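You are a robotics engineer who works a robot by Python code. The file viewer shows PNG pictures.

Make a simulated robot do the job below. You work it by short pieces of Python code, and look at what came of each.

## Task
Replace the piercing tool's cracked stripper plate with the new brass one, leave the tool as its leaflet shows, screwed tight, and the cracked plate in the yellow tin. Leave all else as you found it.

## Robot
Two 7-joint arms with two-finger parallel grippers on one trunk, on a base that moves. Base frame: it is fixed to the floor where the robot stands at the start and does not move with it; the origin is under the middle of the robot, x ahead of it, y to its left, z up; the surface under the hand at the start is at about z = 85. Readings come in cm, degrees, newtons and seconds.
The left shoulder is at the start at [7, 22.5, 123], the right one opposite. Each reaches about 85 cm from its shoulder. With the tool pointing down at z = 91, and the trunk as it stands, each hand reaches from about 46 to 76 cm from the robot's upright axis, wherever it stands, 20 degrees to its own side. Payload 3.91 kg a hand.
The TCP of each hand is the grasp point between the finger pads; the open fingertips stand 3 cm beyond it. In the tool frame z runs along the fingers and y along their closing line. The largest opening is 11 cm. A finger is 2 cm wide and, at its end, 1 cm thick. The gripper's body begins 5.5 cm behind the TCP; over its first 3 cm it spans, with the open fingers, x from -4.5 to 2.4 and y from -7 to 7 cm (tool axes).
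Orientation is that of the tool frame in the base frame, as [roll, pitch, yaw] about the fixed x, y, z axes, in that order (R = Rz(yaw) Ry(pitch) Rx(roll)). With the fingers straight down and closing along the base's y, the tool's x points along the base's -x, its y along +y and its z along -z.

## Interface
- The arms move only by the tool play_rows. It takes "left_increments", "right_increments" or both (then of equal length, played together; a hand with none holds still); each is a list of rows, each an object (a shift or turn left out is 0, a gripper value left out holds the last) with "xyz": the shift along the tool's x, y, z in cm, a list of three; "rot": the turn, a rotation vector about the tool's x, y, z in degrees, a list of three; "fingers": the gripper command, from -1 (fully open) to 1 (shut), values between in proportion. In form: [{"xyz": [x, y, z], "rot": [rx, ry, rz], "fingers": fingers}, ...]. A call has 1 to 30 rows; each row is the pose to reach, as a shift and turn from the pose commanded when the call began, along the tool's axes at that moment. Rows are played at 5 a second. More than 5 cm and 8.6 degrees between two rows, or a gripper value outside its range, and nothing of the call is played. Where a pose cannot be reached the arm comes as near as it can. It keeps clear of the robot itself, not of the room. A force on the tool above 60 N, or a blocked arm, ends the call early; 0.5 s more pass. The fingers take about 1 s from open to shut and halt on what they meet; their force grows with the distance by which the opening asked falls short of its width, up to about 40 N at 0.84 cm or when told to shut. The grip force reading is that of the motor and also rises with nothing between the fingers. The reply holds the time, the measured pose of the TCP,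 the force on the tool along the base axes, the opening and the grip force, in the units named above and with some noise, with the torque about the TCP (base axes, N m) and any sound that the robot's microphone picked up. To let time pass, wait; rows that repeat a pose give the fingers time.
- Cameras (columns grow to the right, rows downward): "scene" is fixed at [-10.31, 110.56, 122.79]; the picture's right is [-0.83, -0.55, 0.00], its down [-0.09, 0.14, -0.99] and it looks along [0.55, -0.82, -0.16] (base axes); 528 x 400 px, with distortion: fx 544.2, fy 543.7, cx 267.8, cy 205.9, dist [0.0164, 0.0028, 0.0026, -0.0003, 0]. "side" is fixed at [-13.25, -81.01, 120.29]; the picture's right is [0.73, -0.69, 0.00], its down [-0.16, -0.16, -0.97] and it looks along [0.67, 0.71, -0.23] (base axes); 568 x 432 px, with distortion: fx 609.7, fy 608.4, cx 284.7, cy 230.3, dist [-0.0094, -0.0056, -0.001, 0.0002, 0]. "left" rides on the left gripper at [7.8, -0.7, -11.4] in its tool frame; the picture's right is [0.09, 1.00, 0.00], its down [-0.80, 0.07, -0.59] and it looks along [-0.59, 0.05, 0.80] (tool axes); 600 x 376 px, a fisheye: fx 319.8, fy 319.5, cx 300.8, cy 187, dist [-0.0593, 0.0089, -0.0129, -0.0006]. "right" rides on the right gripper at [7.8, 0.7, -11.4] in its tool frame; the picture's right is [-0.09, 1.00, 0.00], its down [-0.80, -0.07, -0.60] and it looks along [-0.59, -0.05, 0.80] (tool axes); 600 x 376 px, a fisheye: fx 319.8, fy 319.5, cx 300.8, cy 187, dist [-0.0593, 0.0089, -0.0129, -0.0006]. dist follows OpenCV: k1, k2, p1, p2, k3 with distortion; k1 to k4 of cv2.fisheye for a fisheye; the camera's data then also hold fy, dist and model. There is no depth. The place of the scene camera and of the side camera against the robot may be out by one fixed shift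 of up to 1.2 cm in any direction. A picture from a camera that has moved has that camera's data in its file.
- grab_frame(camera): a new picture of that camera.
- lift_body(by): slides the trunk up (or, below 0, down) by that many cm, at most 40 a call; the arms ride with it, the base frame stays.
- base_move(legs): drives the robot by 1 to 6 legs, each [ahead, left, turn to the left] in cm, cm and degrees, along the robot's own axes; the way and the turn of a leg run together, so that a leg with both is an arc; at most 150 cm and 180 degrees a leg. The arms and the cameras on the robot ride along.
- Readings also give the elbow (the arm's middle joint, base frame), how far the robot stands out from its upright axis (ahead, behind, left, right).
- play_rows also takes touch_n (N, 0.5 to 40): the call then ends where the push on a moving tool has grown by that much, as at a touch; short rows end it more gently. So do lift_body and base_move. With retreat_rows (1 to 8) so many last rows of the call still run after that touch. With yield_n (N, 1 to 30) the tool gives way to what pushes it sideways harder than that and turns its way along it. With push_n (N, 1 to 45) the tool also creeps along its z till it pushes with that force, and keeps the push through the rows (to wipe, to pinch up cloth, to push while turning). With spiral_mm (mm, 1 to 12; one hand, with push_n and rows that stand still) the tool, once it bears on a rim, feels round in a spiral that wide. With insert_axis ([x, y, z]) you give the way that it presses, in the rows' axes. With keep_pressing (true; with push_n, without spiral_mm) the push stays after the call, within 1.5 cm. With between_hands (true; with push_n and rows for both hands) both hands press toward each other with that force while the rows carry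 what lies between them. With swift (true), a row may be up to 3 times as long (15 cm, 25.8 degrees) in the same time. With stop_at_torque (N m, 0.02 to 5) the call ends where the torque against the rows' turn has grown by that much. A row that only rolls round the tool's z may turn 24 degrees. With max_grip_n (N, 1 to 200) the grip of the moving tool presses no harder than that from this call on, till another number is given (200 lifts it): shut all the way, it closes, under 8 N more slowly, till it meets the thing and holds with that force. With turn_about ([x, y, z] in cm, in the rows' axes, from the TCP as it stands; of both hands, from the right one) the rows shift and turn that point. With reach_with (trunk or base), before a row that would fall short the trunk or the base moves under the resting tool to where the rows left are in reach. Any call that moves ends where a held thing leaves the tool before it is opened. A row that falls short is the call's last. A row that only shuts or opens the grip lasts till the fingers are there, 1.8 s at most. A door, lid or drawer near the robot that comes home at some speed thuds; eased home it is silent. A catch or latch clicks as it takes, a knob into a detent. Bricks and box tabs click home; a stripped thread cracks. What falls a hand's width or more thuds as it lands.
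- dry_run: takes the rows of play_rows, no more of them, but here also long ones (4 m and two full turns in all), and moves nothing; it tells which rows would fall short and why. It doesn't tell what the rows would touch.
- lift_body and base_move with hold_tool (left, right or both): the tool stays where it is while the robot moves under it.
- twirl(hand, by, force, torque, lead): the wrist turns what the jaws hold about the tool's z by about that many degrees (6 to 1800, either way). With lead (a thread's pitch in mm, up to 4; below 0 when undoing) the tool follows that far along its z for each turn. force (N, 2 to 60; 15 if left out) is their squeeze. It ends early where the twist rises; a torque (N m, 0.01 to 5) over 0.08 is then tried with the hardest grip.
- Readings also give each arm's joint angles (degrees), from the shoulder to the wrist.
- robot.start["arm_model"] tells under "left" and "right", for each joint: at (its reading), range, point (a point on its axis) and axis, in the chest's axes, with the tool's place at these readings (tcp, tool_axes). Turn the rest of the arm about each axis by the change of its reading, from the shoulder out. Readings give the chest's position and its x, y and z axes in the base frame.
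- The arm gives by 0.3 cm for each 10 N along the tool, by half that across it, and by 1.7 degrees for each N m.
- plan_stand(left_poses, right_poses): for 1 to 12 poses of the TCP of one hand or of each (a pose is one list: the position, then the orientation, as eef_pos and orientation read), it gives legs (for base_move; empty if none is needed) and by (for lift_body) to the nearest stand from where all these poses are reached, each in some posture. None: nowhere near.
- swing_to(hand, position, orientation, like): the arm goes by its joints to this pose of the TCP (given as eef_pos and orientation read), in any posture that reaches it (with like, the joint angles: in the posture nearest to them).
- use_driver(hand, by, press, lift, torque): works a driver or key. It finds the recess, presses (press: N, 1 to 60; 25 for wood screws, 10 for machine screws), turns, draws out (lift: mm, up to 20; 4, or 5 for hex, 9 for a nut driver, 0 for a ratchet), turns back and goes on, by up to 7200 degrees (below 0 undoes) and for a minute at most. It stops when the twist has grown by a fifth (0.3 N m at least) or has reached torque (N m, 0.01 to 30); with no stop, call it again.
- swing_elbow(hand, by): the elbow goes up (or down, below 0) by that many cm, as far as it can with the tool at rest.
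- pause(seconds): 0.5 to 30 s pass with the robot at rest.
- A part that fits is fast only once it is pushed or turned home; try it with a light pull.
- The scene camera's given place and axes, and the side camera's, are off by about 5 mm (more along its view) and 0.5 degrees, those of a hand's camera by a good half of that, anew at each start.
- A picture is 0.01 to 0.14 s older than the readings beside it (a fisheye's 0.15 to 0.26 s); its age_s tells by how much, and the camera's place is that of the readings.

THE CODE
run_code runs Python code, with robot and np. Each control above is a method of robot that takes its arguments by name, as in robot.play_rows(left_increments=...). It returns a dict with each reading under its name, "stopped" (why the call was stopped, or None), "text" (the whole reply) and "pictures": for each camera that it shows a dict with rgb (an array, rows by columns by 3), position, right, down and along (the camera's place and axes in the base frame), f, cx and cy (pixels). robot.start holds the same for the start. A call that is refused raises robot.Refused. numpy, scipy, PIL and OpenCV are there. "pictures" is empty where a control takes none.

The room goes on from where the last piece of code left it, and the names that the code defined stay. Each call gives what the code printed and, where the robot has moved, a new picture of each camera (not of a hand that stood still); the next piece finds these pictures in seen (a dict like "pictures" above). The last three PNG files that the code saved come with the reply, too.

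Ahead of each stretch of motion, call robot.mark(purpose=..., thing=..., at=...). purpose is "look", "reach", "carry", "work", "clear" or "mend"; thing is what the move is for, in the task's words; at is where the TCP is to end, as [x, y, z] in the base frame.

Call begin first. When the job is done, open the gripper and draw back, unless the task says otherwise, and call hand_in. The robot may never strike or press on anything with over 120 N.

Request:
begin()

```text
The code runs in /workdir/runs/start0.
time: 0.0
left_eef_pos: [44.2, -4.89, 114.28]
left_orientation: [179.9, -0.2, -180.0]
left_ft_force: [-0.5, -0.3, -0.2]
left_torque: [0.02, 0.03, 0.02]
left_opening: 11.01
left_grip_force: 0.1
left_joint angles: [146.3, -2.1, -124.3, 93.3, -48.8, 54.0, -171.8]
left_elbow: [24.53, 19.93, 147.4]
right_eef_pos: [37.14, -50.22, 104.75]
right_orientation: [179.9, -0.1, 179.9]
right_ft_force: [-0.2, 0.0, -0.7]
right_torque: [-0.01, -0.01, -0.02]
right_opening: 11.0
right_grip_force: 0.1
right_joint angles: [5.9, 110.3, -7.4, 103.5, -83.9, 19.2, 102.2]
right_elbow: [7.71, -50.89, 133.12]
trunk travel left (down, up): [-72.5, 21.5]
robot x, y, heading: [-0.14, -0.04, 0.3]
stands out: [48.7, 26.5, 28.6, 57.9]
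chest position: [0.35, -0.3, 122.95]
chest axes: [[1.0, 0.0, -0.0032], [0.0, 1.0, 0.0025], [0.0032, -0.0025, 1.0]]
at 0 s; pictures: scene, right, left, side
```

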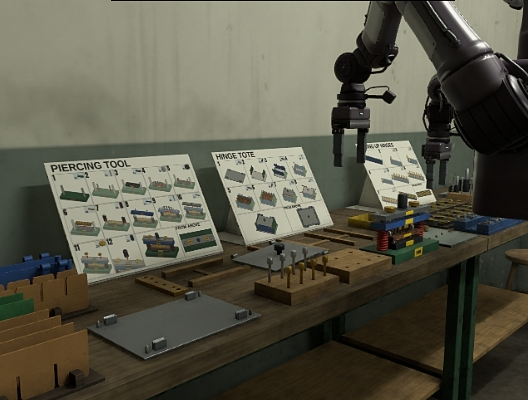

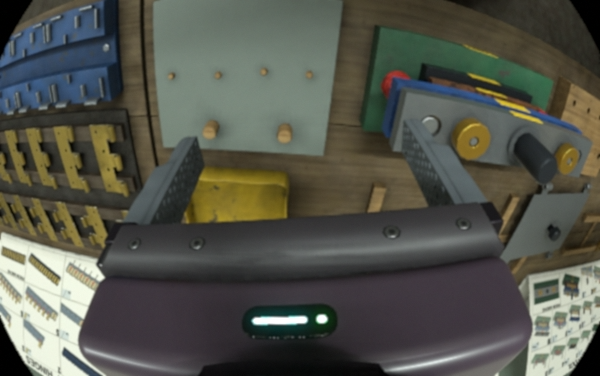

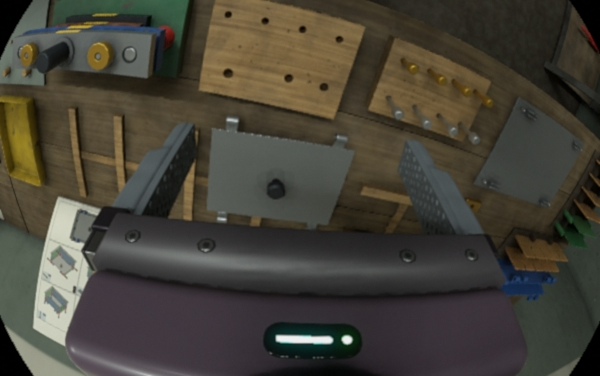

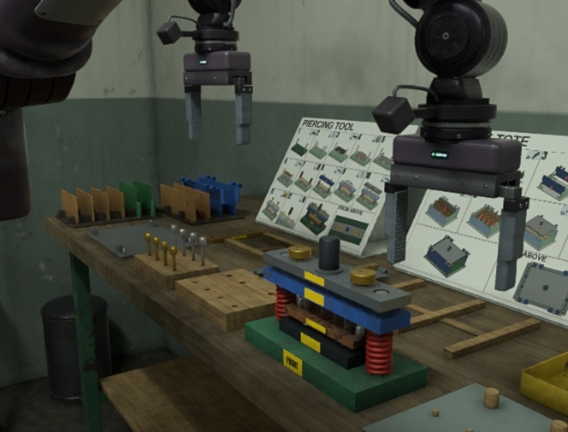

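```python
import cv2, numpy as np, json
from PIL import Image
print(robot.start.keys())
for k,v in robot.start['pictures'].items():
    print(k, {a:(b if a!='rgb' else b.shape) for a,b in v.items()})
print(robot.start['arm_model'])
def crop(pic, box, s, name):
    im = pic['rgb'] if isinstance(pic, dict) else pic
    x0,y0,x1,y1 = box
    c = im[y0:y1, x0:x1]
    c = cv2.resize(c, None, fx=s, fy=s, interpolation=cv2.INTER_CUBIC)
    Image.fromarray(c).save(name)
P=robot.start['pictures']
crop(P['scene'],(30,140,240,300),5,'a.png')
crop(P['side'],(220,200,450,432),4,'b.png')
crop(P['side'],(240,100,420,270),5,'c.png')
```

```text
dict_keys(['stopped', 'text', 'time', 'left_eef_pos', 'left_orientation', 'left_ft_force', 'left_torque', 'left_opening', 'left_grip_force', 'left_joint angles', 'left_elbow', 'right_eef_pos', 'right_orientation', 'right_ft_force', 'right_torque', 'right_opening', 'right_grip_force', 'right_joint angles', 'right_elbow', 'trunk travel left (down, up)', 'robot x, y, heading', 'stands out', 'chest position', 'chest axes', 'pictures', 'arm_model'])
scene {'position': array([-10.31, 110.56, 122.79]), 'right': array([-0.8328, -0.5535,  0.    ]), 'down': array([-0.09  ,  0.1355, -0.9867]), 'along': array([ 0.5462, -0.8217, -0.1626]), 'f': 544.2, 'cx': 267.8, 'cy': 205.9, 'fy': 543.7, 'dist': array([ 0.0164,  0.0028,  0.0026, -0.0003,  0.    ]), 'model': 'radial', 'age_s': 0.093, 'rgb': (400, 528, 3)}
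right {'position': array([ 29.26, -49.77, 116.18]), 'right': array([8.790e-02, 9.961e-01, 7.000e-04]), 'down': array([ 0.8012, -0.0711,  0.594 ]), 'along': array([ 0.5918, -0.0516, -0.8044]), 'f': 319.8, 'cx': 300.8, 'cy': 187.0, 'fy': 319.5, 'dist': array([-0.0593,  0.0089, -0.0129, -0.0006]), 'model': 'fisheye', 'age_s': 0.249, 'rgb': (376, 600, 3)}
left {'position': array([ 36.33,  -5.76, 125.86]), 'right': array([-0.0874,  0.9962,  0.003 ]), 'down': array([0.8024, 0.0687, 0.5928]), 'along': array([ 0.5903,  0.0542, -0.8054]), 'f': 319.8, 'cx': 300.8, 'cy': 187.0, 'fy': 319.5, 'dist': array([-0.0593,  0.0089, -0.0129, -0.0006]), 'model': 'fisheye', 'age_s': 0.238, 'rgb': (376, 600, 3)}
side {'position': array([-13.25, -81.01, 120.29]), 'right': array([ 0.7259, -0.6878,  0.    ]), 'down': array([-0.1562, -0.1649, -0.9739]), 'along': array([ 0.6699,  0.7069, -0.2272]), 'f': 609.7, 'cx': 284.7, 'cy': 230.3, 'fy': 608.4, 'dist': array([-0.0094, -0.0056, -0.001 ,  0.0002,  0.    ]), 'model': 'radial', 'age_s': 0.118, 'rgb': (432, 568, 3)}
{'left': {'at': [146.26, -2.07, -124.35, 93.27, -48.84, 54.01, -171.77], 'range': [[-66.0, 170.0], [-23.0, 147.0], [-147.0, 147.0], [2.0, 144.0], [-84.0, 84.0], [-115.0, 115.0], [-172.0, 172.0]], 'point': [[6.61, 15.8, 0.0], [6.61, 22.8, -0.02], [11.58, 22.5, 7.48], [24.09, 20.13, 24.3], [37.25, -3.48, 15.05], [43.28, -4.36, 10.67], [43.31, -4.38, 5.17]], 'axis': [[0.0, -1.0, 0.0025], [-0.8333, 0.0014, 0.5528], [-0.5524, 0.0341, -0.8329], [0.6993, 0.5627, -0.4408], [-0.5774, 0.0812, -0.8124], [0.143, 0.9897, -0.0027], [-0.0051, 0.0035, 1.0]], 'slides': [False, False, False, False, False, False, False], 'tcp': [43.38, -4.43, -8.33], 'tool_axes': [[-1.0, -0.0002, -0.0051], [-0.0002, 1.0, -0.0035], [0.0051, -0.0035, -1.0]]}, 'right': {'at':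 [5.93, 110.25, -7.44, 103.47, -83.93, 19.2, 102.15], 'range': [[-66.0, 170.0], [-23.0, 147.0], [-147.0, 147.0], [2.0, 144.0], [-84.0, 84.0], [-115.0, 115.0], [-172.0, 172.0]], 'point': [[6.61, -15.2, 0.08], [6.61, -22.2, 0.1], [6.28, -30.63, 3.21], [7.5, -50.41, 10.46], [35.82, -47.27, 8.41], [36.38, -49.71, 1.34], [36.41, -49.73, -4.16]], 'axis': [[0.0, -1.0, 0.0025], [-0.9943, -0.0003, -0.1064], [-0.0369, -0.9373, 0.3465], [0.0297, 0.3456, 0.9379], [0.1968, -0.922, 0.3334], [0.9776, 0.2102, 0.0043], [0.0053, -0.0039, -1.0]], 'slides': [False, False, False, False, False, False, False], 'tcp': [36.48, -49.78, -17.66], 'tool_axes': [[-1.0, 0.0003, -0.0053], [0.0003, 1.0, -0.0039], [0.0053, -0.0039, -1.0]]}}
at 0 s; pictures: a.png, b.png, c.png
```

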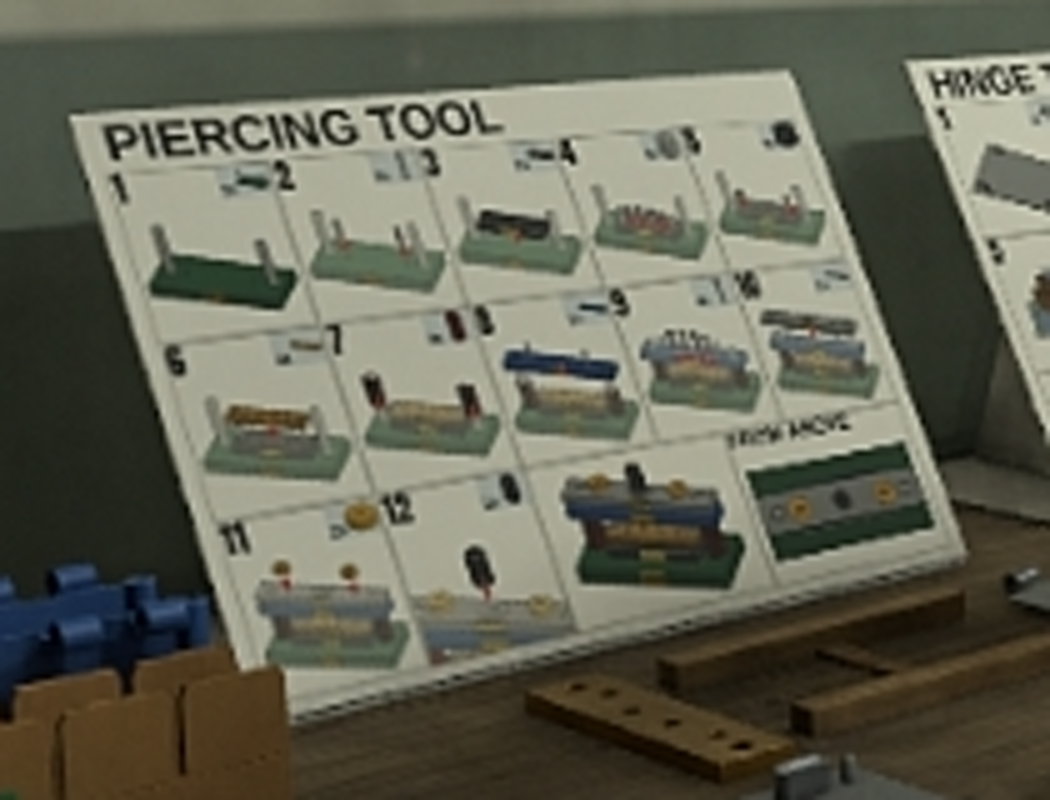

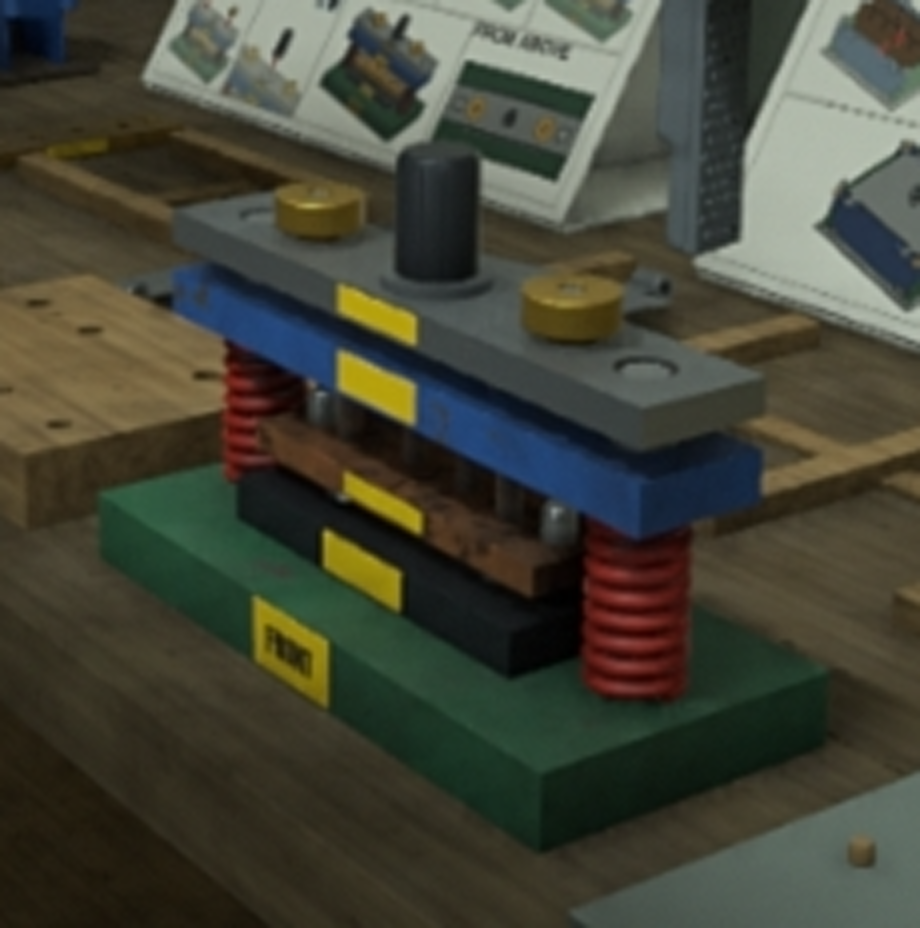

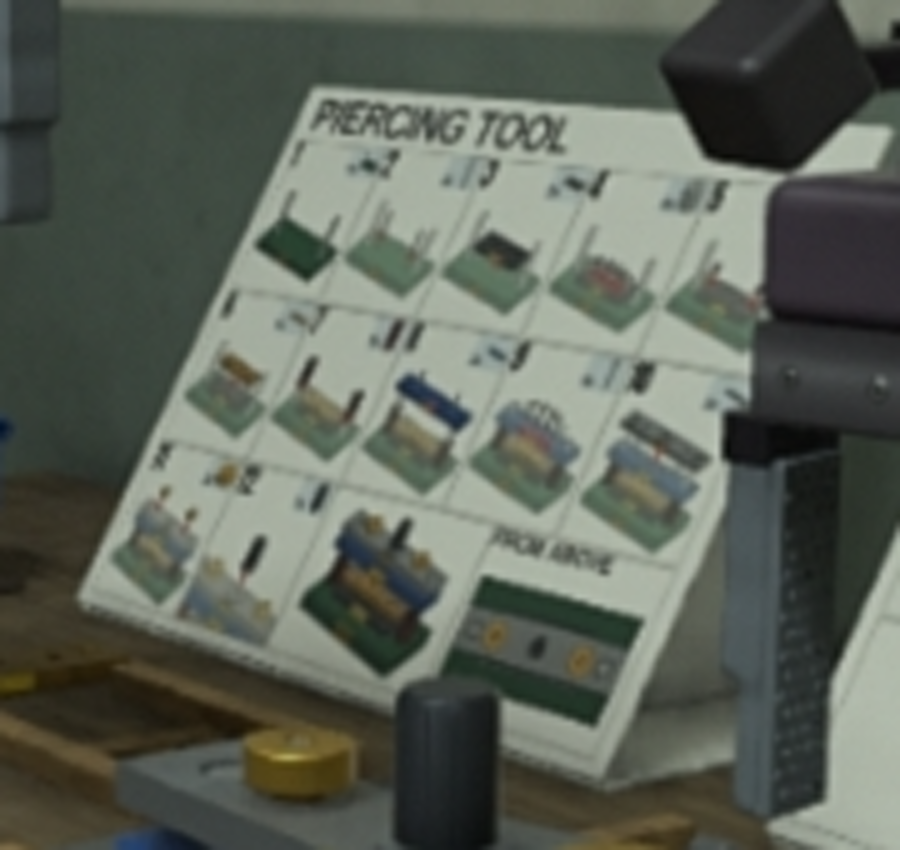

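```python
def avg(cam, n=8):
    fr=[]
    for i in range(n):
        r=robot.grab_frame(camera=cam)
        p=r['pictures'][cam] if 'pictures' in r else r
        fr.append(p['rgb'].astype(np.float32))
    q=dict(p); q['rgb']=np.clip(np.mean(fr,0),0,255).astype(np.uint8); q['f32']=np.mean(fr,0)
    return q
def Kmat(p): return np.array([[p['f'],0,p['cx']],[0,p['fy'],p['cy']],[0,0,1.]])
def Rcam(p): return np.array([p['right'],p['down'],p['along']],float)
def proj(p, X):
    X=np.atleast_2d(np.array(X,float)); c=(X-p['position'])@Rcam(p).T
    if p['model']=='fisheye':
        r=np.hypot(c[:,0],c[:,1]); th=np.arctan2(r,c[:,2]); k=p['dist']
        td=th*(1+k[0]*th**2+k[1]*th**4+k[2]*th**6+k[3]*th**8)
        s=td/np.maximum(r,1e-9)
        return np.stack([p['f']*c[:,0]*s+p['cx'],p['fy']*c[:,1]*s+p['cy']],1)
    uv,_=cv2.projectPoints(c.reshape(-1,1,3),np.zeros(3),np.zeros(3),Kmat(p),np.array(p['dist'],float))
    return uv.reshape(-1,2)
def ray(p, uv):
    uv=np.array(uv,float).reshape(-1,1,2)
    if p['model']=='fisheye':
        x=(uv[:,0,0]-p['cx'])/p['f']; y=(uv[:,0,1]-p['cy'])/p['fy']; td=np.hypot(x,y); th=td.copy(); k=p['dist']
        for _ in range(30):
            f=th*(1+k[0]*th**2+k[1]*th**4+k[2]*th**6+k[3]*th**8)-td
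            df=1+3*k[0]*th**2+5*k[1]*th**4+7*k[2]*th**6+9*k[3]*th**8
            th-=f/df
        s=np.sin(th)/np.maximum(td,1e-9)
        d=np.stack([x*s,y*s,np.cos(th)],1)
    else:
        n=cv2.undistortPoints(uv,Kmat(p),np.array(p['dist'],float)).reshape(-1,2)
        d=np.c_[n,np.ones(len(n))]
    d=d@Rcam(p); return d/np.linalg.norm(d,axis=1,keepdims=True)
def onz(p, uv, z):
    d=ray(p,uv); t=(z-p['position'][2])/d[:,2]
    return p['position']+d*t[:,None]
def tri(obs):
    A=np.zeros((3,3)); b=np.zeros(3)
    for p,uv in obs:
        d=ray(p,uv)[0]; M=np.eye(3)-np.outer(d,d); A+=M; b+=M@p['position']
    X=np.linalg.solve(A,b)
    return X,[np.round(proj(p,X)[0]-np.array(uv),1) for p,uv in obs]
def ortho(p, xr, yr, z, s, name=None, grid=5, gamma=0.8):
    # picture up = +x, picture right = -y
    xs=np.arange(xr[1],xr[0],-1/s); ys=np.arange(yr[1],yr[0],-1/s)
    X,Y=np.meshgrid(xs,ys,indexing='ij')
    pts=np.stack([X.ravel(),Y.ravel(),np.full(X.size,z)],1)
    uv=proj(p,pts).astype(np.float32).reshape(*X.shape,2)
    im=cv2.remap(p['rgb'],uv[...,0],uv[...,1],cv2.INTER_CUBIC)
    im=(255*(im/255.)**gamma).astype(np.uint8)
    if grid:
        for x in np.arange(np.ceil(xr[0]/grid)*grid,xr[1],grid):
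            r=int(round((xr[1]-x)*s)); cv2.line(im,(0,r),(12,r),(255,255,0),1); cv2.putText(im,'%g'%x,(14,r+4),0,0.4,(255,255,0),1)
            for y in np.arange(np.ceil(yr[0]/grid)*grid,yr[1],grid):
                c=int(round((yr[1]-y)*s)); cv2.drawMarker(im,(c,r),(0,255,255),0,5,1)
        for y in np.arange(np.ceil(yr[0]/grid)*grid,yr[1],grid):
            c=int(round((yr[1]-y)*s)); cv2.line(im,(c,0),(c,12),(255,255,0),1); cv2.putText(im,'%g'%y,(c-8,24),0,0.4,(255,255,0),1)
    if name: Image.fromarray(im).save(name)
    return im
def crop(pic, box, s, name, gamma=0.8, ticks=True, marks=None):
    im = pic['rgb'] if isinstance(pic, dict) else pic
    x0,y0,x1,y1 = box
    c = im[y0:y1, x0:x1]
    c = cv2.resize(c, None, fx=s, fy=s, interpolation=cv2.INTER_CUBIC)
    c=(255*(c/255.)**gamma).astype(np.uint8)
    if ticks:
        st=10 if s>=4 else 20
        for x in range((x0//st+1)*st,x1,st):
            u=int((x-x0+0.5)*s); cv2.line(c,(u,0),(u,8),(255,255,0),1); cv2.putText(c,str(x),(u-12,20),0,0.35,(255,255,0),1)
        for y in range((y0//st+1)*st,y1,st):
            v=int((y-y0+0.5)*s); cv2.line(c,(0,v),(8,v),(255,255,0),1); cv2.putText(c,str(y),(10,v+4),0,0.35,(255,255,0),1)
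    if marks is not None:
        for m in np.atleast_2d(marks):
            cv2.drawMarker(c,(int(round((m[0]-x0+0.5)*s)),int(round((m[1]-y0+0.5)*s))),(255,0,255),0,9,1)
    if name: Image.fromarray(c).save(name)
    return c
S0={c:avg(c,10) for c in ['scene','side','left','right']}
crop(S0['scene'],(130,190,528,340),3,'a.png')
ortho(S0['left'],(25,90),(-55,65),85,10,'b.png')
ortho(S0['right'],(25,90),(-90,10),85,10,'c.png')
```

```text
at 0 s; pictures: a.png, b.png, c.png
```

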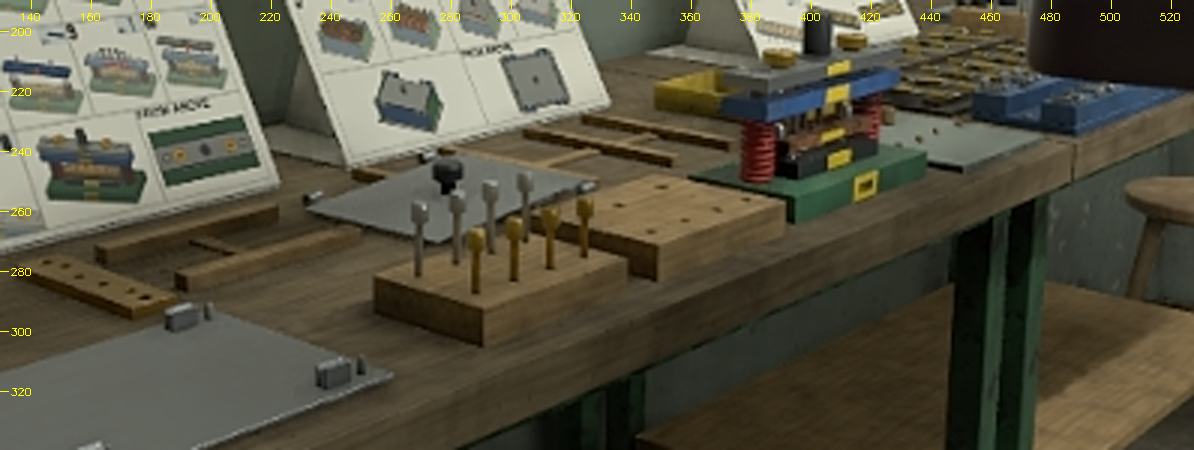

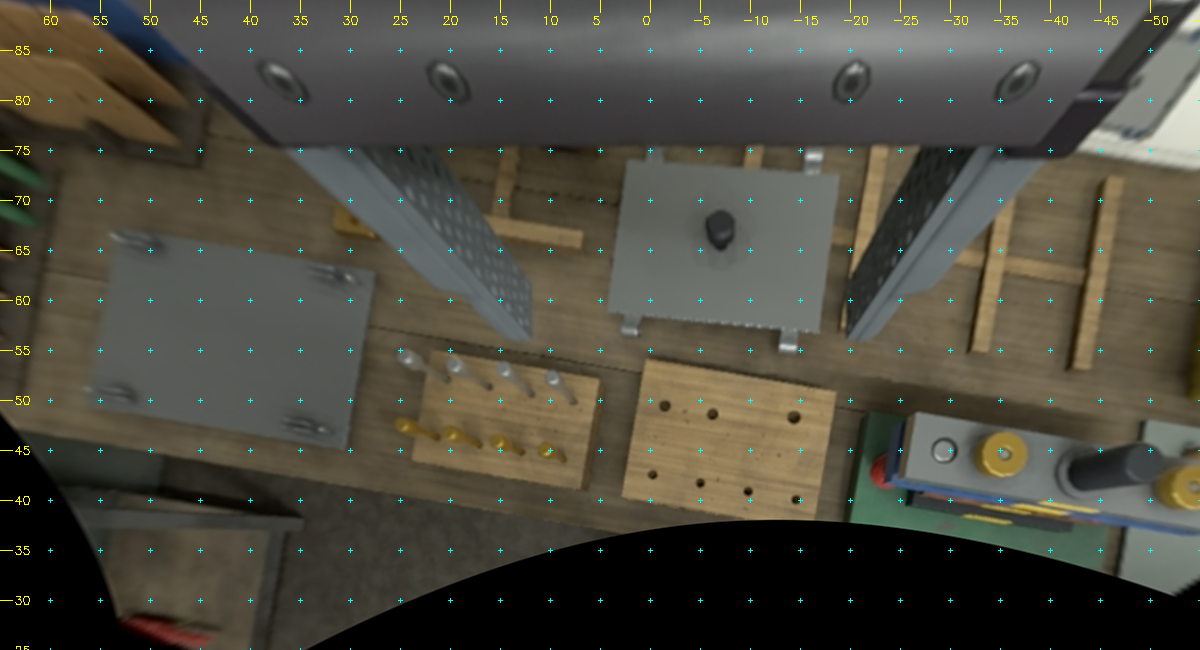

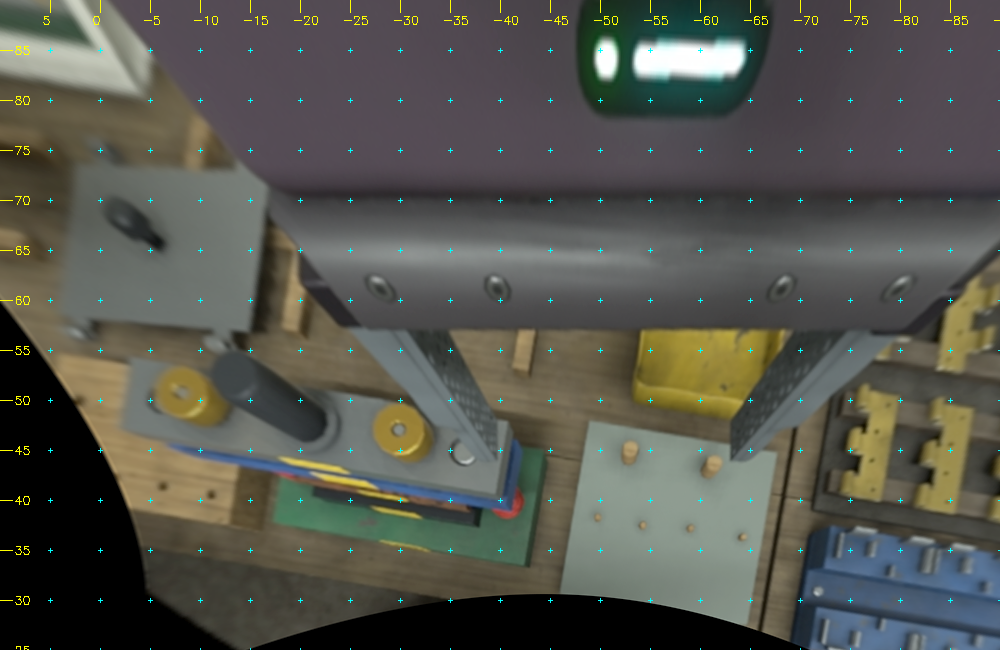

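```python
S0['scene']=avg('scene',30); S0['side']=avg('side',30)
def sharp(f, sig=1.0, amt=1.0):
    b=cv2.GaussianBlur(f,(0,0),sig); return f+amt*(f-b)
f=sharp(S0['scene']['f32'],0.9,1.0)
src=np.float32([[44,163],[188,154],[223,251],[82,285]]); dst=np.float32([[0,0],[1400,0],[1400,1000],[0,1000]])
H=cv2.getPerspectiveTransform(src,dst)
im=cv2.warpPerspective(f,H,(1400,1000),flags=cv2.INTER_LANCZOS4)
Image.fromarray(np.clip(im*1.5,0,255).astype(np.uint8)).save('a.png')
crop(np.clip(sharp(S0['side']['f32'],0.9,0.8),0,255).astype(np.uint8),(240,225,435,420),6,'b.png',gamma=0.6)
crop(np.clip(sharp(S0['scene']['f32'],0.9,0.8),0,255).astype(np.uint8),(350,185,450,275),11,'c.png',gamma=0.6)
```

```text
at 0 s; pictures: a.png, b.png, c.png
```

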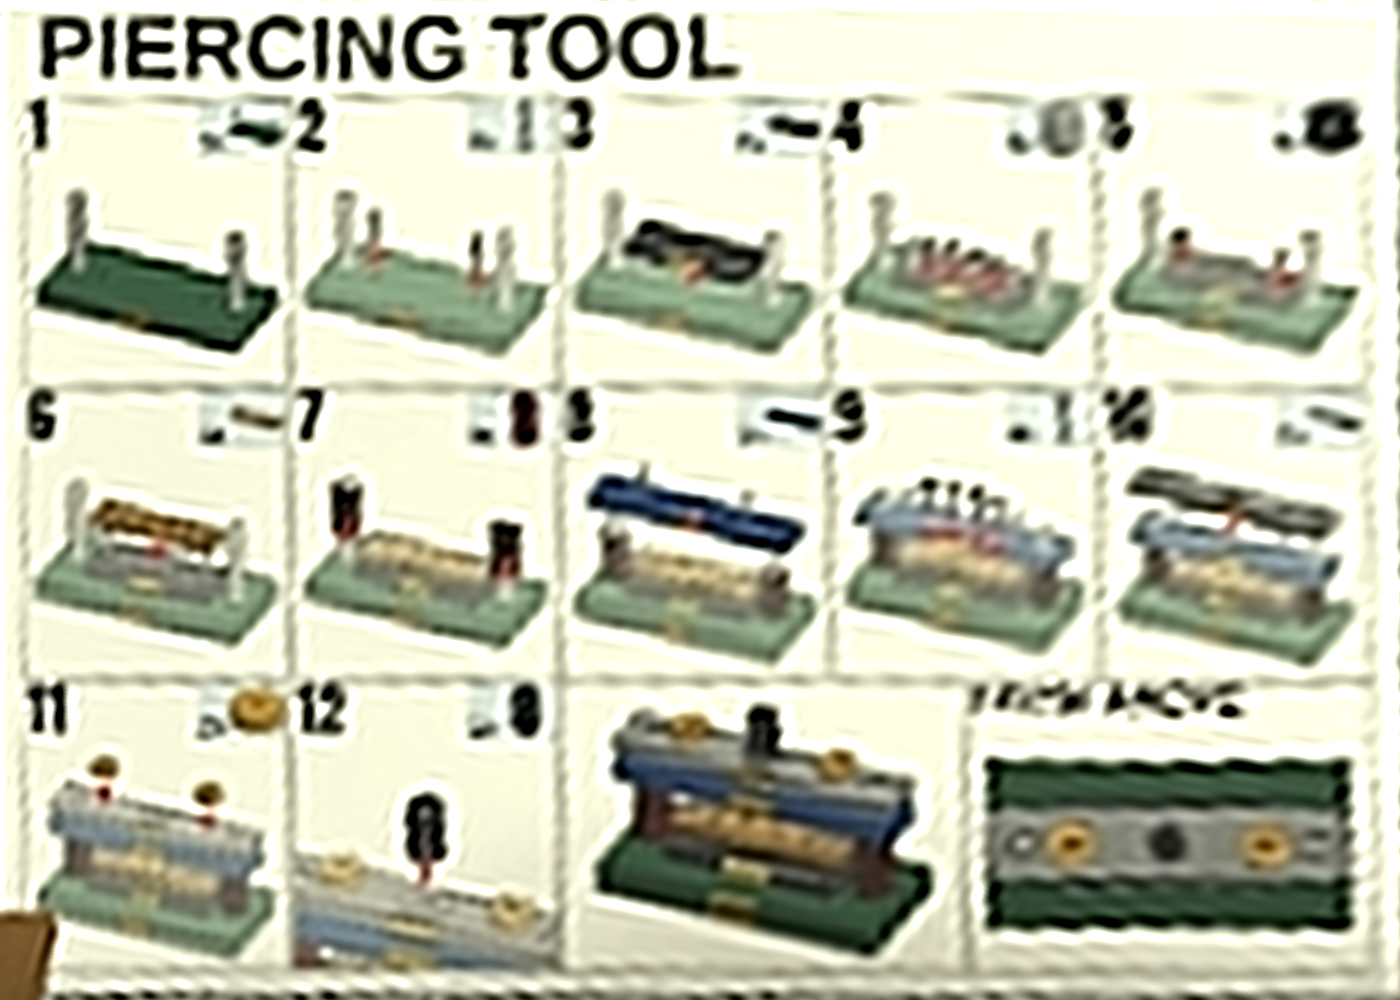

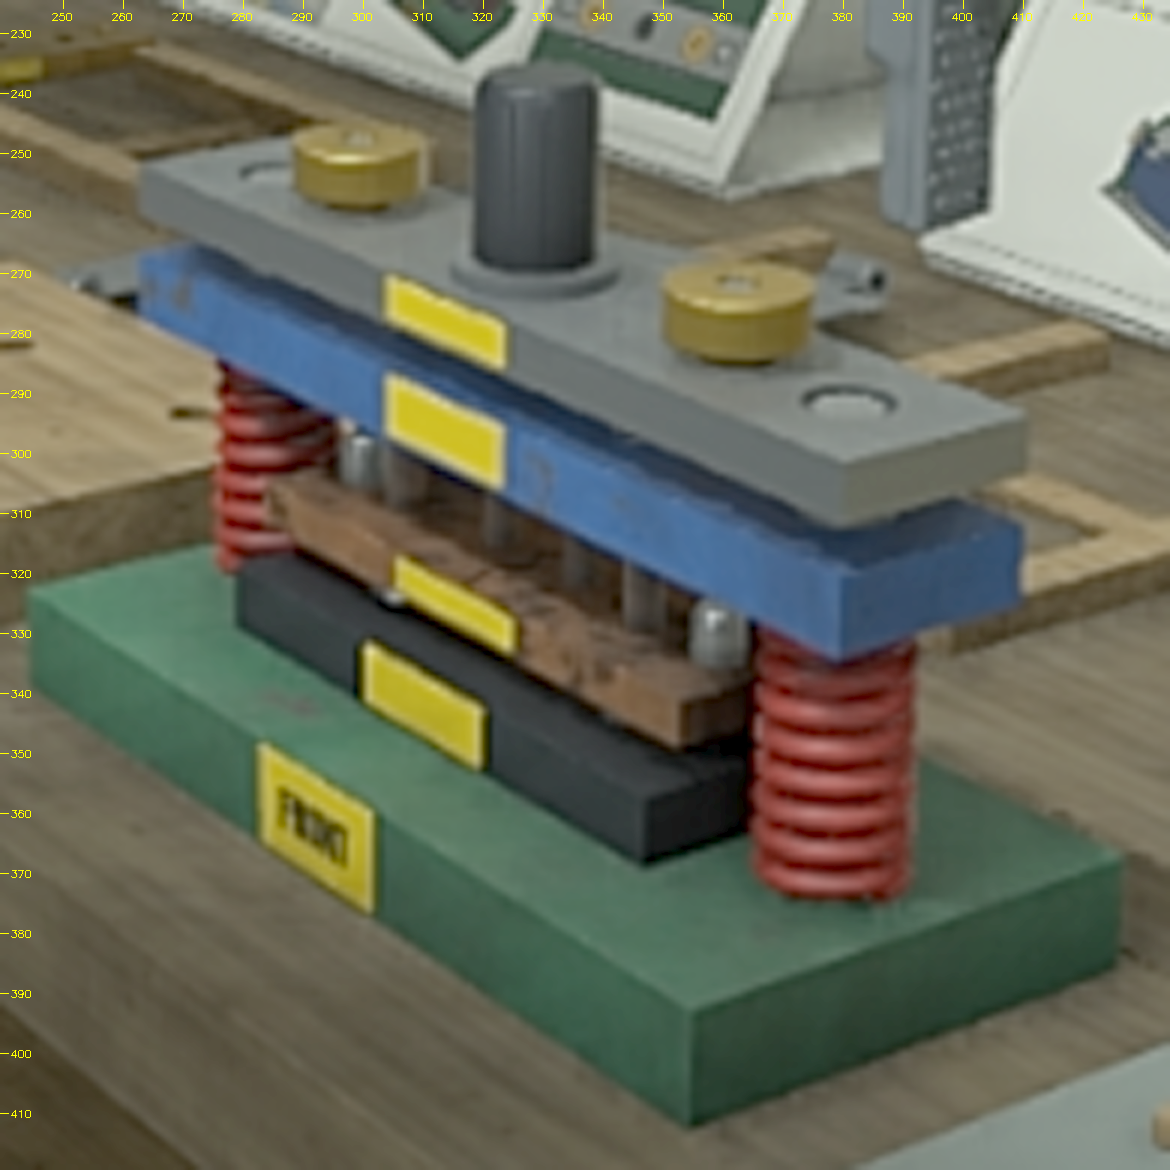

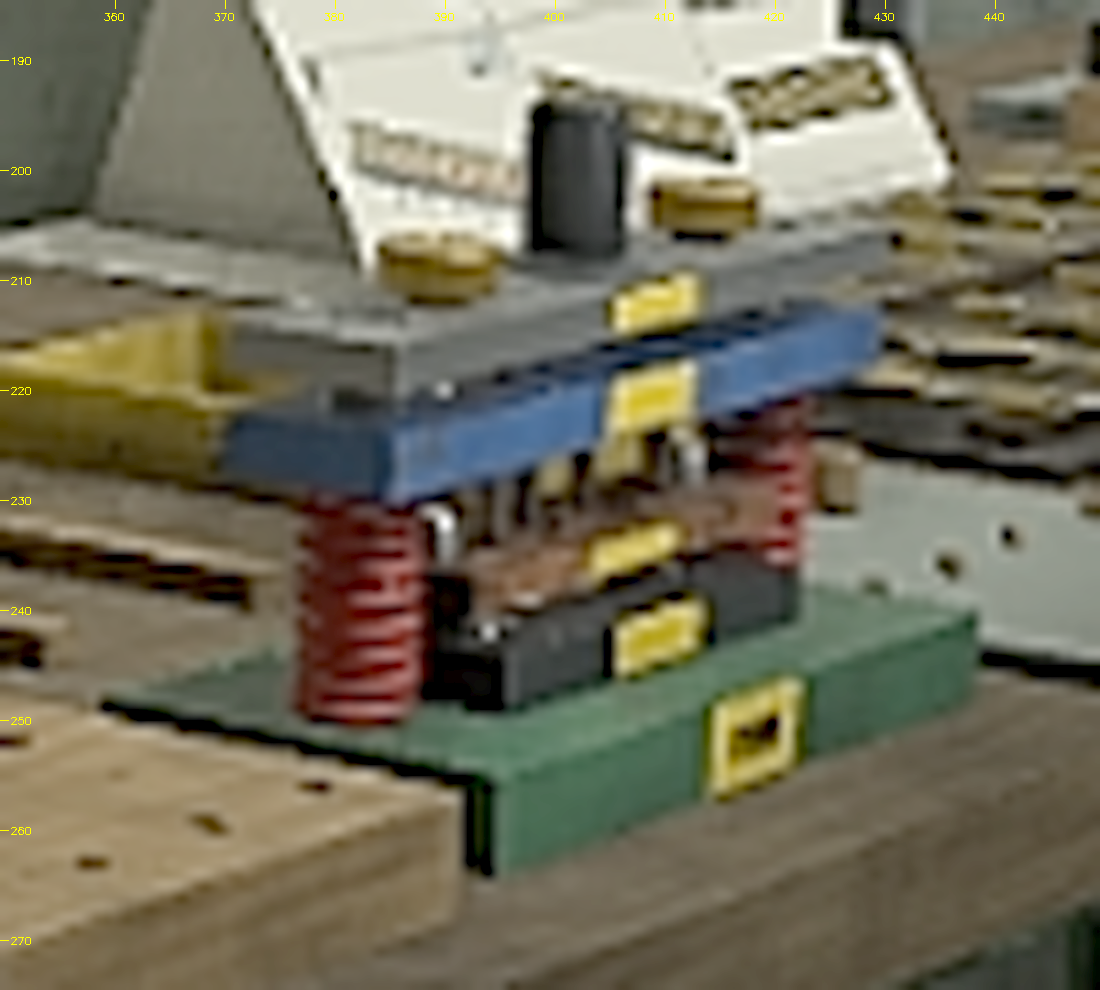

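```python
crop(S0['right'],(350,15,600,200),5,'a.png',gamma=0.7)
crop(S0['left'],(0,0,210,110),6,'b.png',gamma=0.7)
crop(S0['right'],(140,0,360,230),5,'c.png',gamma=0.7)
```

```text
at 0 s; pictures: a.png, b.png, c.png
```

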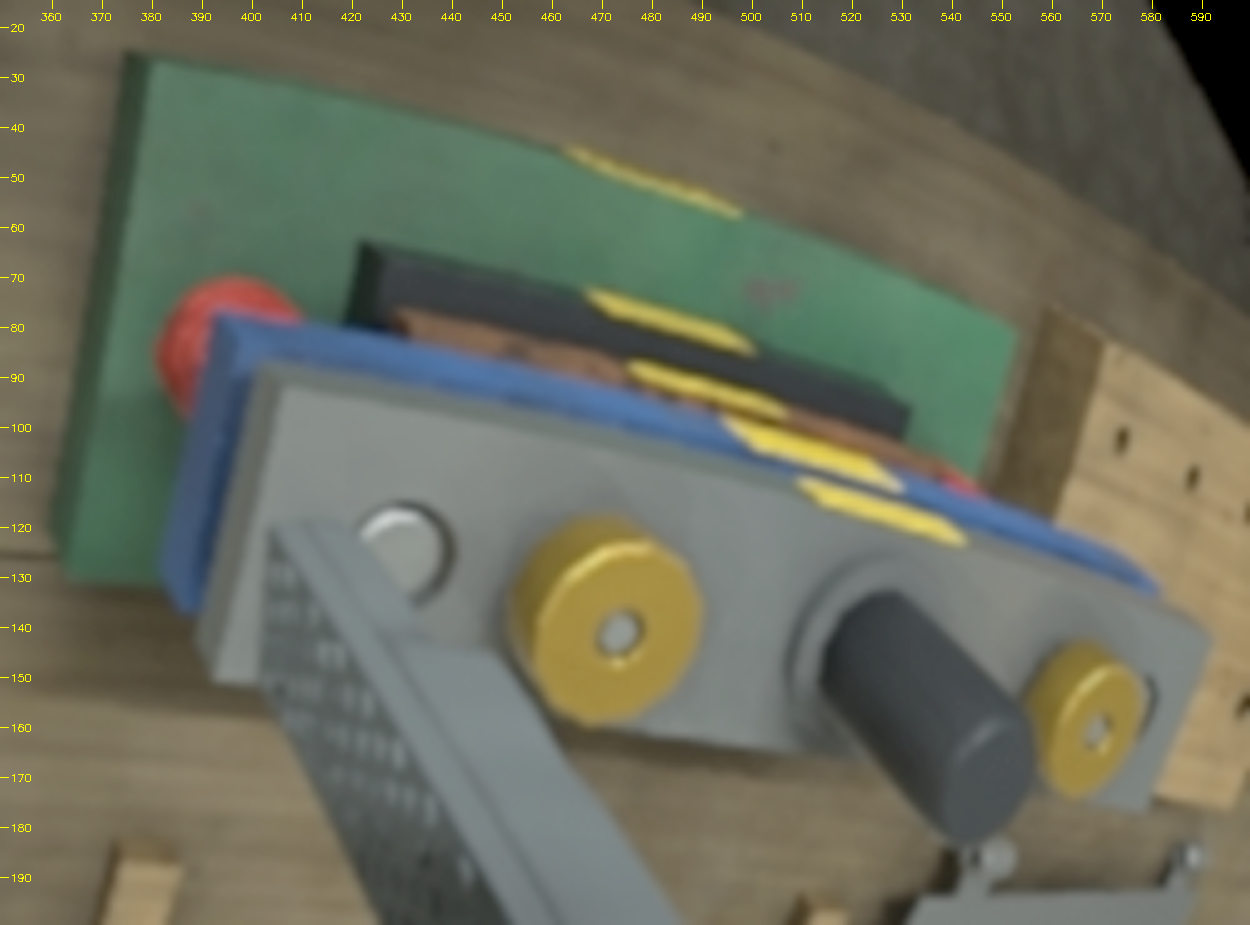

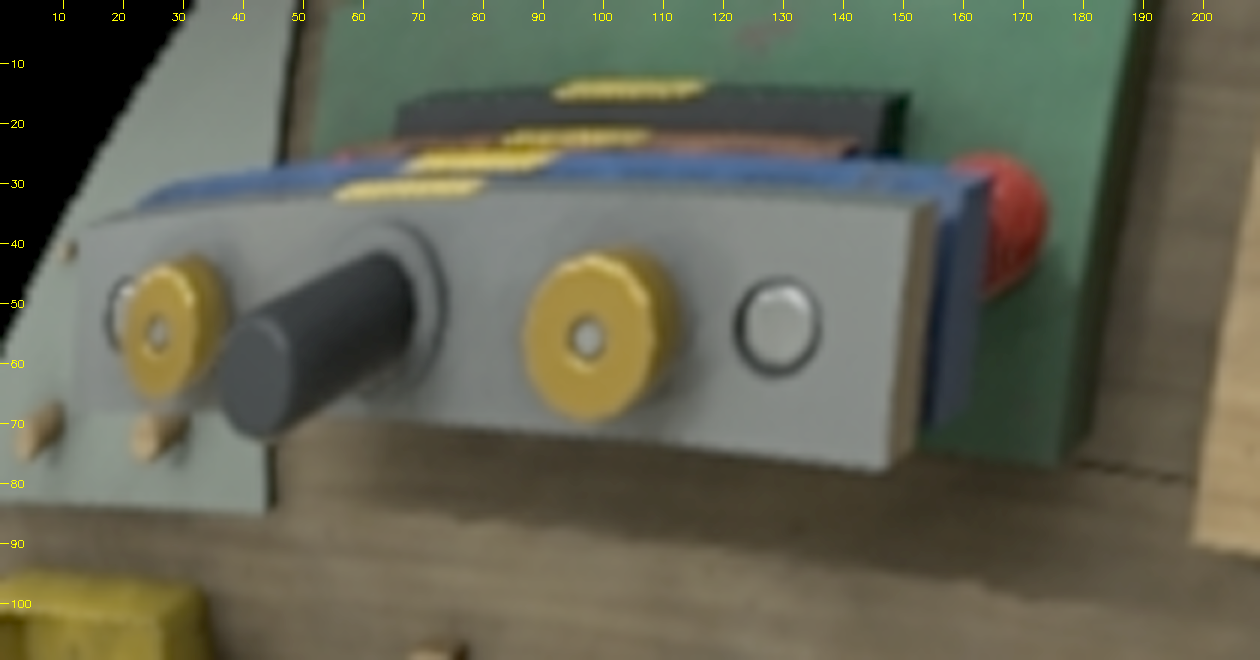

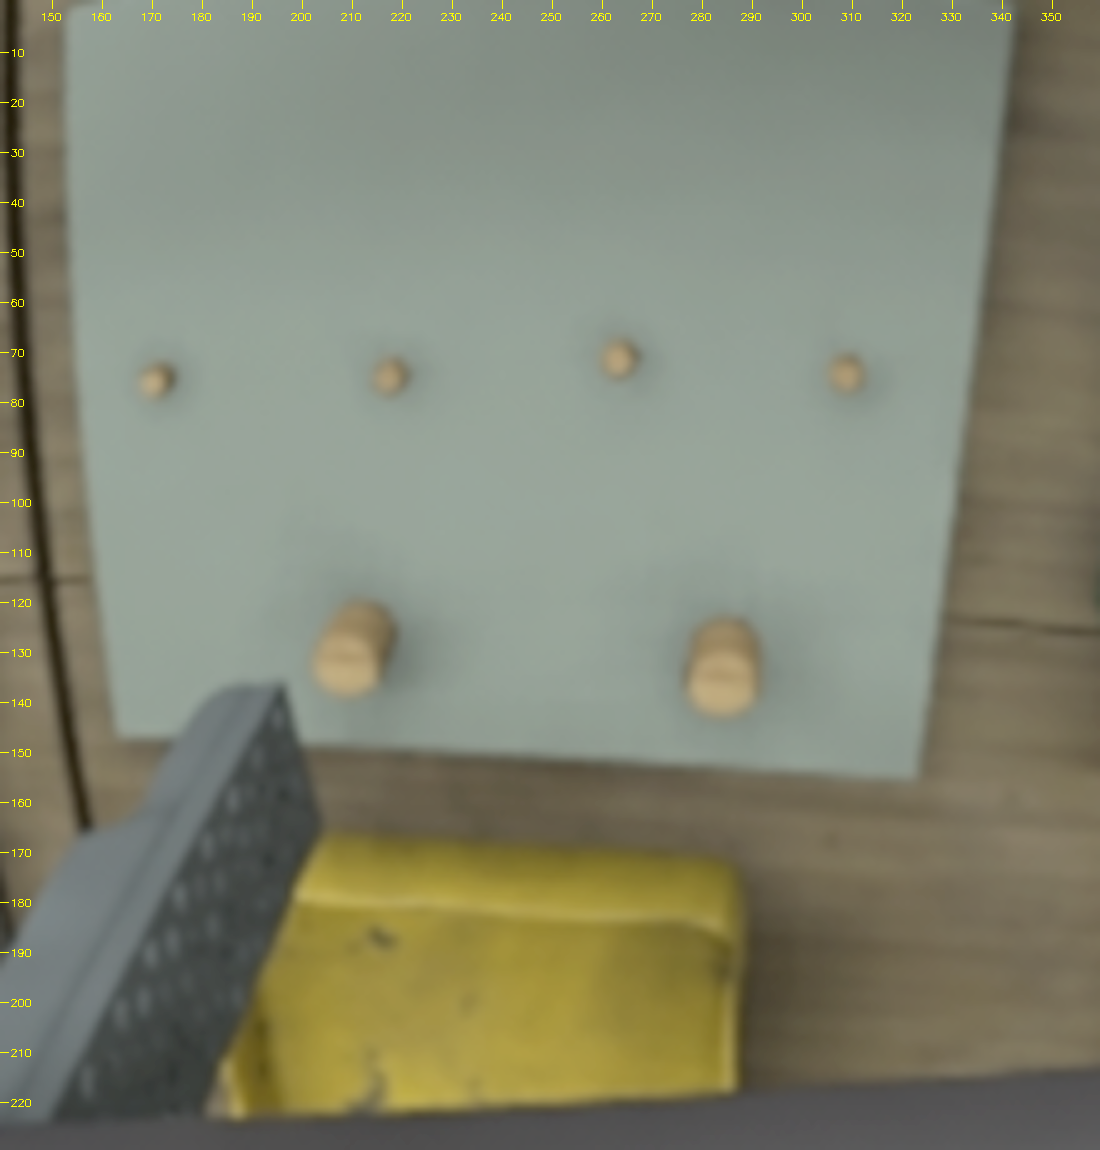

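```python
L,R_,SD,SC=S0['left'],S0['right'],S0['side'],S0['scene']
pts={
'nutR':[(R_,(473.5,141)),(L,(25.8,55)),(SD,(362.5,271.5)),(SC,(413.8,201.5))],
'nutL':[(R_,(569,161)),(L,(97.5,55.8)),(SD,(299.5,247.5)),(SC,(389.5,207))],
'shank':[(R_,(547,171)),(L,(42,62)),(SD,(329,237.5)),(SC,(402.3,193.5))],
'gFR':[(R_,(406,92.5)),(L,(13,37.5)),(SD,(380.5,301.5)),(SC,(430.3,205.3))],
'gFL':[(R_,(592,141.5)),(L,(151.5,33.5)),(SD,(262.5,253.3)),(SC,(385.8,216))],
'gBR':[(R_,(392.5,150.7)),(SD,(410.5,293.5)),(L,(11,67.5))],
'gBL':[(R_,(578,176.5)),(L,(147.5,77.5)),(SC,(370.3,213.5))],
'pilR':[(R_,(430,125)),(SD,(381,291.8))],
'pilL':[(L,(129.3,54)),(SD,(286,253.5))],
'baseFR':[(R_,(380,26.5)),(SD,(355,392.5)),(SC,(438.5,240.5))],
'baseFL':[(R_,(553,80.5)),(SD,(244.5,323.5)),(SC,(393.5,255.5))],
'baseBR':[(R_,(363,130.5)),(SD,(426.5,367))],
'baseBL':[(L,(175.5,76.5)),(SC,(359,248))],
'baseFRb':[(R_,(374.5,25)),(SD,(355,412.3)),(SC,(438.3,247.5))],
'blueFRb':[(R_,(392.7,77)),(SD,(379.5,334.5))],
'dieFRb':[(R_,(421.5,63)),(SD,(347,368.5))],
'strFRb':[(R_,(428,76)),(SD,(352.7,349))],
}
for k,o in pts.items():
    X,e=tri(o); print(k,np.round(X,2),[list(x) for x in e])
```

```text
nutR [ 39.44 -38.33  99.08] [[np.float64(4.8), np.float64(5.3)], [np.float64(-2.6), np.float64(-0.1)], [np.float64(-0.7), np.float64(5.5)], [np.float64(-0.5), np.float64(0.1)]]
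nutL [ 41.71 -25.72  99.  ] [[np.float64(4.5), np.float64(4.9)], [np.float64(-3.4), np.float64(0.1)], [np.float64(-0.7), np.float64(5.6)], [np.float64(-0.5), np.float64(0.2)]]
shank [ 40.58 -32.06 101.79] [[np.float64(5.6), np.float64(6.0)], [np.float64(-3.5), np.float64(0.4)], [np.float64(-0.2), np.float64(5.3)], [np.float64(-0.3), np.float64(0.8)]]
gFR [ 36.3  -43.4   97.65] [[np.float64(4.0), np.float64(3.2)], [np.float64(-2.1), np.float64(0.5)], [np.float64(-1.0), np.float64(4.7)], [np.float64(-0.5), np.float64(-0.1)]]
gFL [ 40.39 -19.89  97.46] [[np.float64(4.3), np.float64(3.9)], [np.float64(-3.8), np.float64(0.1)], [np.float64(-0.3), np.float64(4.3)], [np.float64(-0.5), np.float64(0.8)]]
gBR [ 40.68 -44.15  97.72] [[np.float64(3.3), np.float64(4.4)], [np.float64(-0.9), np.float64(4.3)], [np.float64(-1.7), np.float64(0.4)]]
gBL [ 44.91 -20.66  97.22] [[np.float64(2.3), np.float64(3.2)], [np.float64(-3.1), np.float64(-1.3)], [np.float64(-0.4), np.float64(1.9)]]
pilR [ 38.02 -42.19  98.56] [[np.float64(-0.4), np.float64(0.2)], [np.float64(-0.2), np.float64(0.0)]]
pilL [ 42.47 -22.1   97.94] [[np.float64(-1.7), np.float64(2.4)], [np.float64(-1.8), np.float64(1.0)]]
baseFR [ 33.21 -42.92  88.07] [[np.float64(1.9), np.float64(1.5)], [np.float64(-0.2), np.float64(3.6)], [np.float64(0.0), np.float64(-1.0)]]
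baseFL [ 37.43 -19.54  87.86] [[np.float64(3.0), np.float64(3.7)], [np.float64(0.7), np.float64(3.8)], [np.float64(1.0), np.float64(-0.3)]]
baseBR [ 43.23 -45.06  88.86] [[np.float64(-0.9), np.float64(0.8)], [np.float64(-1.1), np.float64(0.1)]]
baseBL [ 47.82 -20.75  88.09] [[np.float64(-0.1), np.float64(-0.3)], [np.float64(-0.2), np.float64(-0.1)]]
baseFRb [ 33.24 -43.    85.89] [[np.float64(1.2), np.float64(0.3)], [np.float64(0.1), np.float64(2.2)], [np.float64(-0.2), np.float64(-0.7)]]
blueFRb [ 35.97 -43.77  94.62] [[np.float64(-0.2), np.float64(0.2)], [np.float64(-0.1), np.float64(0.0)]]
dieFRb [ 36.26 -39.29  88.96] [[np.float64(1.0), np.float64(-0.5)], [np.float64(1.0), np.float64(0.2)]]
strFRb [ 36.84 -39.54  91.28] [[np.float64(0.8), np.float64(-0.4)], [np.float64(0.7), np.float64(0.2)]]
at 0 s; pictures: none, as the robot has not moved
```

```python
np.set_printoptions(suppress=True,linewidth=200,legacy='1.25')
from scipy.spatial.transform import Rotation as Rot
def Rrpy(o): return Rot.from_euler('xyz',o,degrees=True).as_matrix()
def pose(r,h): return np.array(r[h+'_eef_pos'],float), Rrpy(r[h+'_orientation'])
st=robot.start
g=robot.grab_frame(camera='left'); print(g['text']); print([k for k in g.keys()]); print({a:b for a,b in g['pictures']['left'].items() if a!='rgb'})
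tips=np.array([[sx,sy*yy,3] for sy in(-1,1) for yy in (5.5,6.5) for sx in(-1,1)],float)
def tipsW(r,h):
    p,R=pose(r,h); return p+tips@R.T
a=crop(SD,(375,160,540,305),7,None,gamma=0.6,marks=proj(SD,tipsW(st,'right')))
Image.fromarray(a).save('a.png')
b=crop(SD,(175,75,265,155),7,None,gamma=0.6,marks=proj(SD,tipsW(st,'left')))
c=crop(SC,(320,115,380,175),9,None,gamma=0.6,marks=proj(SC,tipsW(st,'left')))
d=crop(SC,(412,140,462,200),9,None,gamma=0.6,marks=proj(SC,tipsW(st,'right')))
def hcat(ims):
    H=max(i.shape[0] for i in ims); return np.hstack([np.pad(i,((0,H-i.shape[0]),(0,4),(0,0))) for i in ims])
def vcat(ims):
    W=max(i.shape[1] for i in ims); return np.vstack([np.pad(i,((0,4),(0,W-i.shape[1]),(0,0))) for i in ims])
Image.fromarray(hcat([b,c,d])).save('b.png')
ims=[]
for h,p in (('left',L),('right',R_)):
    m=proj(p,tipsW(st,h))
    ims.append(hcat([crop(p,(140,105,220,185),7,None,marks=m),crop(p,(385,105,465,185),7,None,marks=m)]))
Image.fromarray(vcat(ims)).save('c.png')
```

```text
taken
['stopped', 'text', 'taken', 'pictures']
{'position': array([ 36.33,  -5.76, 125.86]), 'right': array([-0.0874,  0.9962,  0.003 ]), 'down': array([0.8024, 0.0687, 0.5928]), 'along': array([ 0.5903,  0.0542, -0.8054]), 'f': 319.8, 'cx': 300.8, 'cy': 187.0, 'fy': 319.5, 'dist': array([-0.0593,  0.0089, -0.0129, -0.0006]), 'model': 'fisheye', 'age_s': 0.238}
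at 0 s; pictures: a.png, b.png, c.png
```

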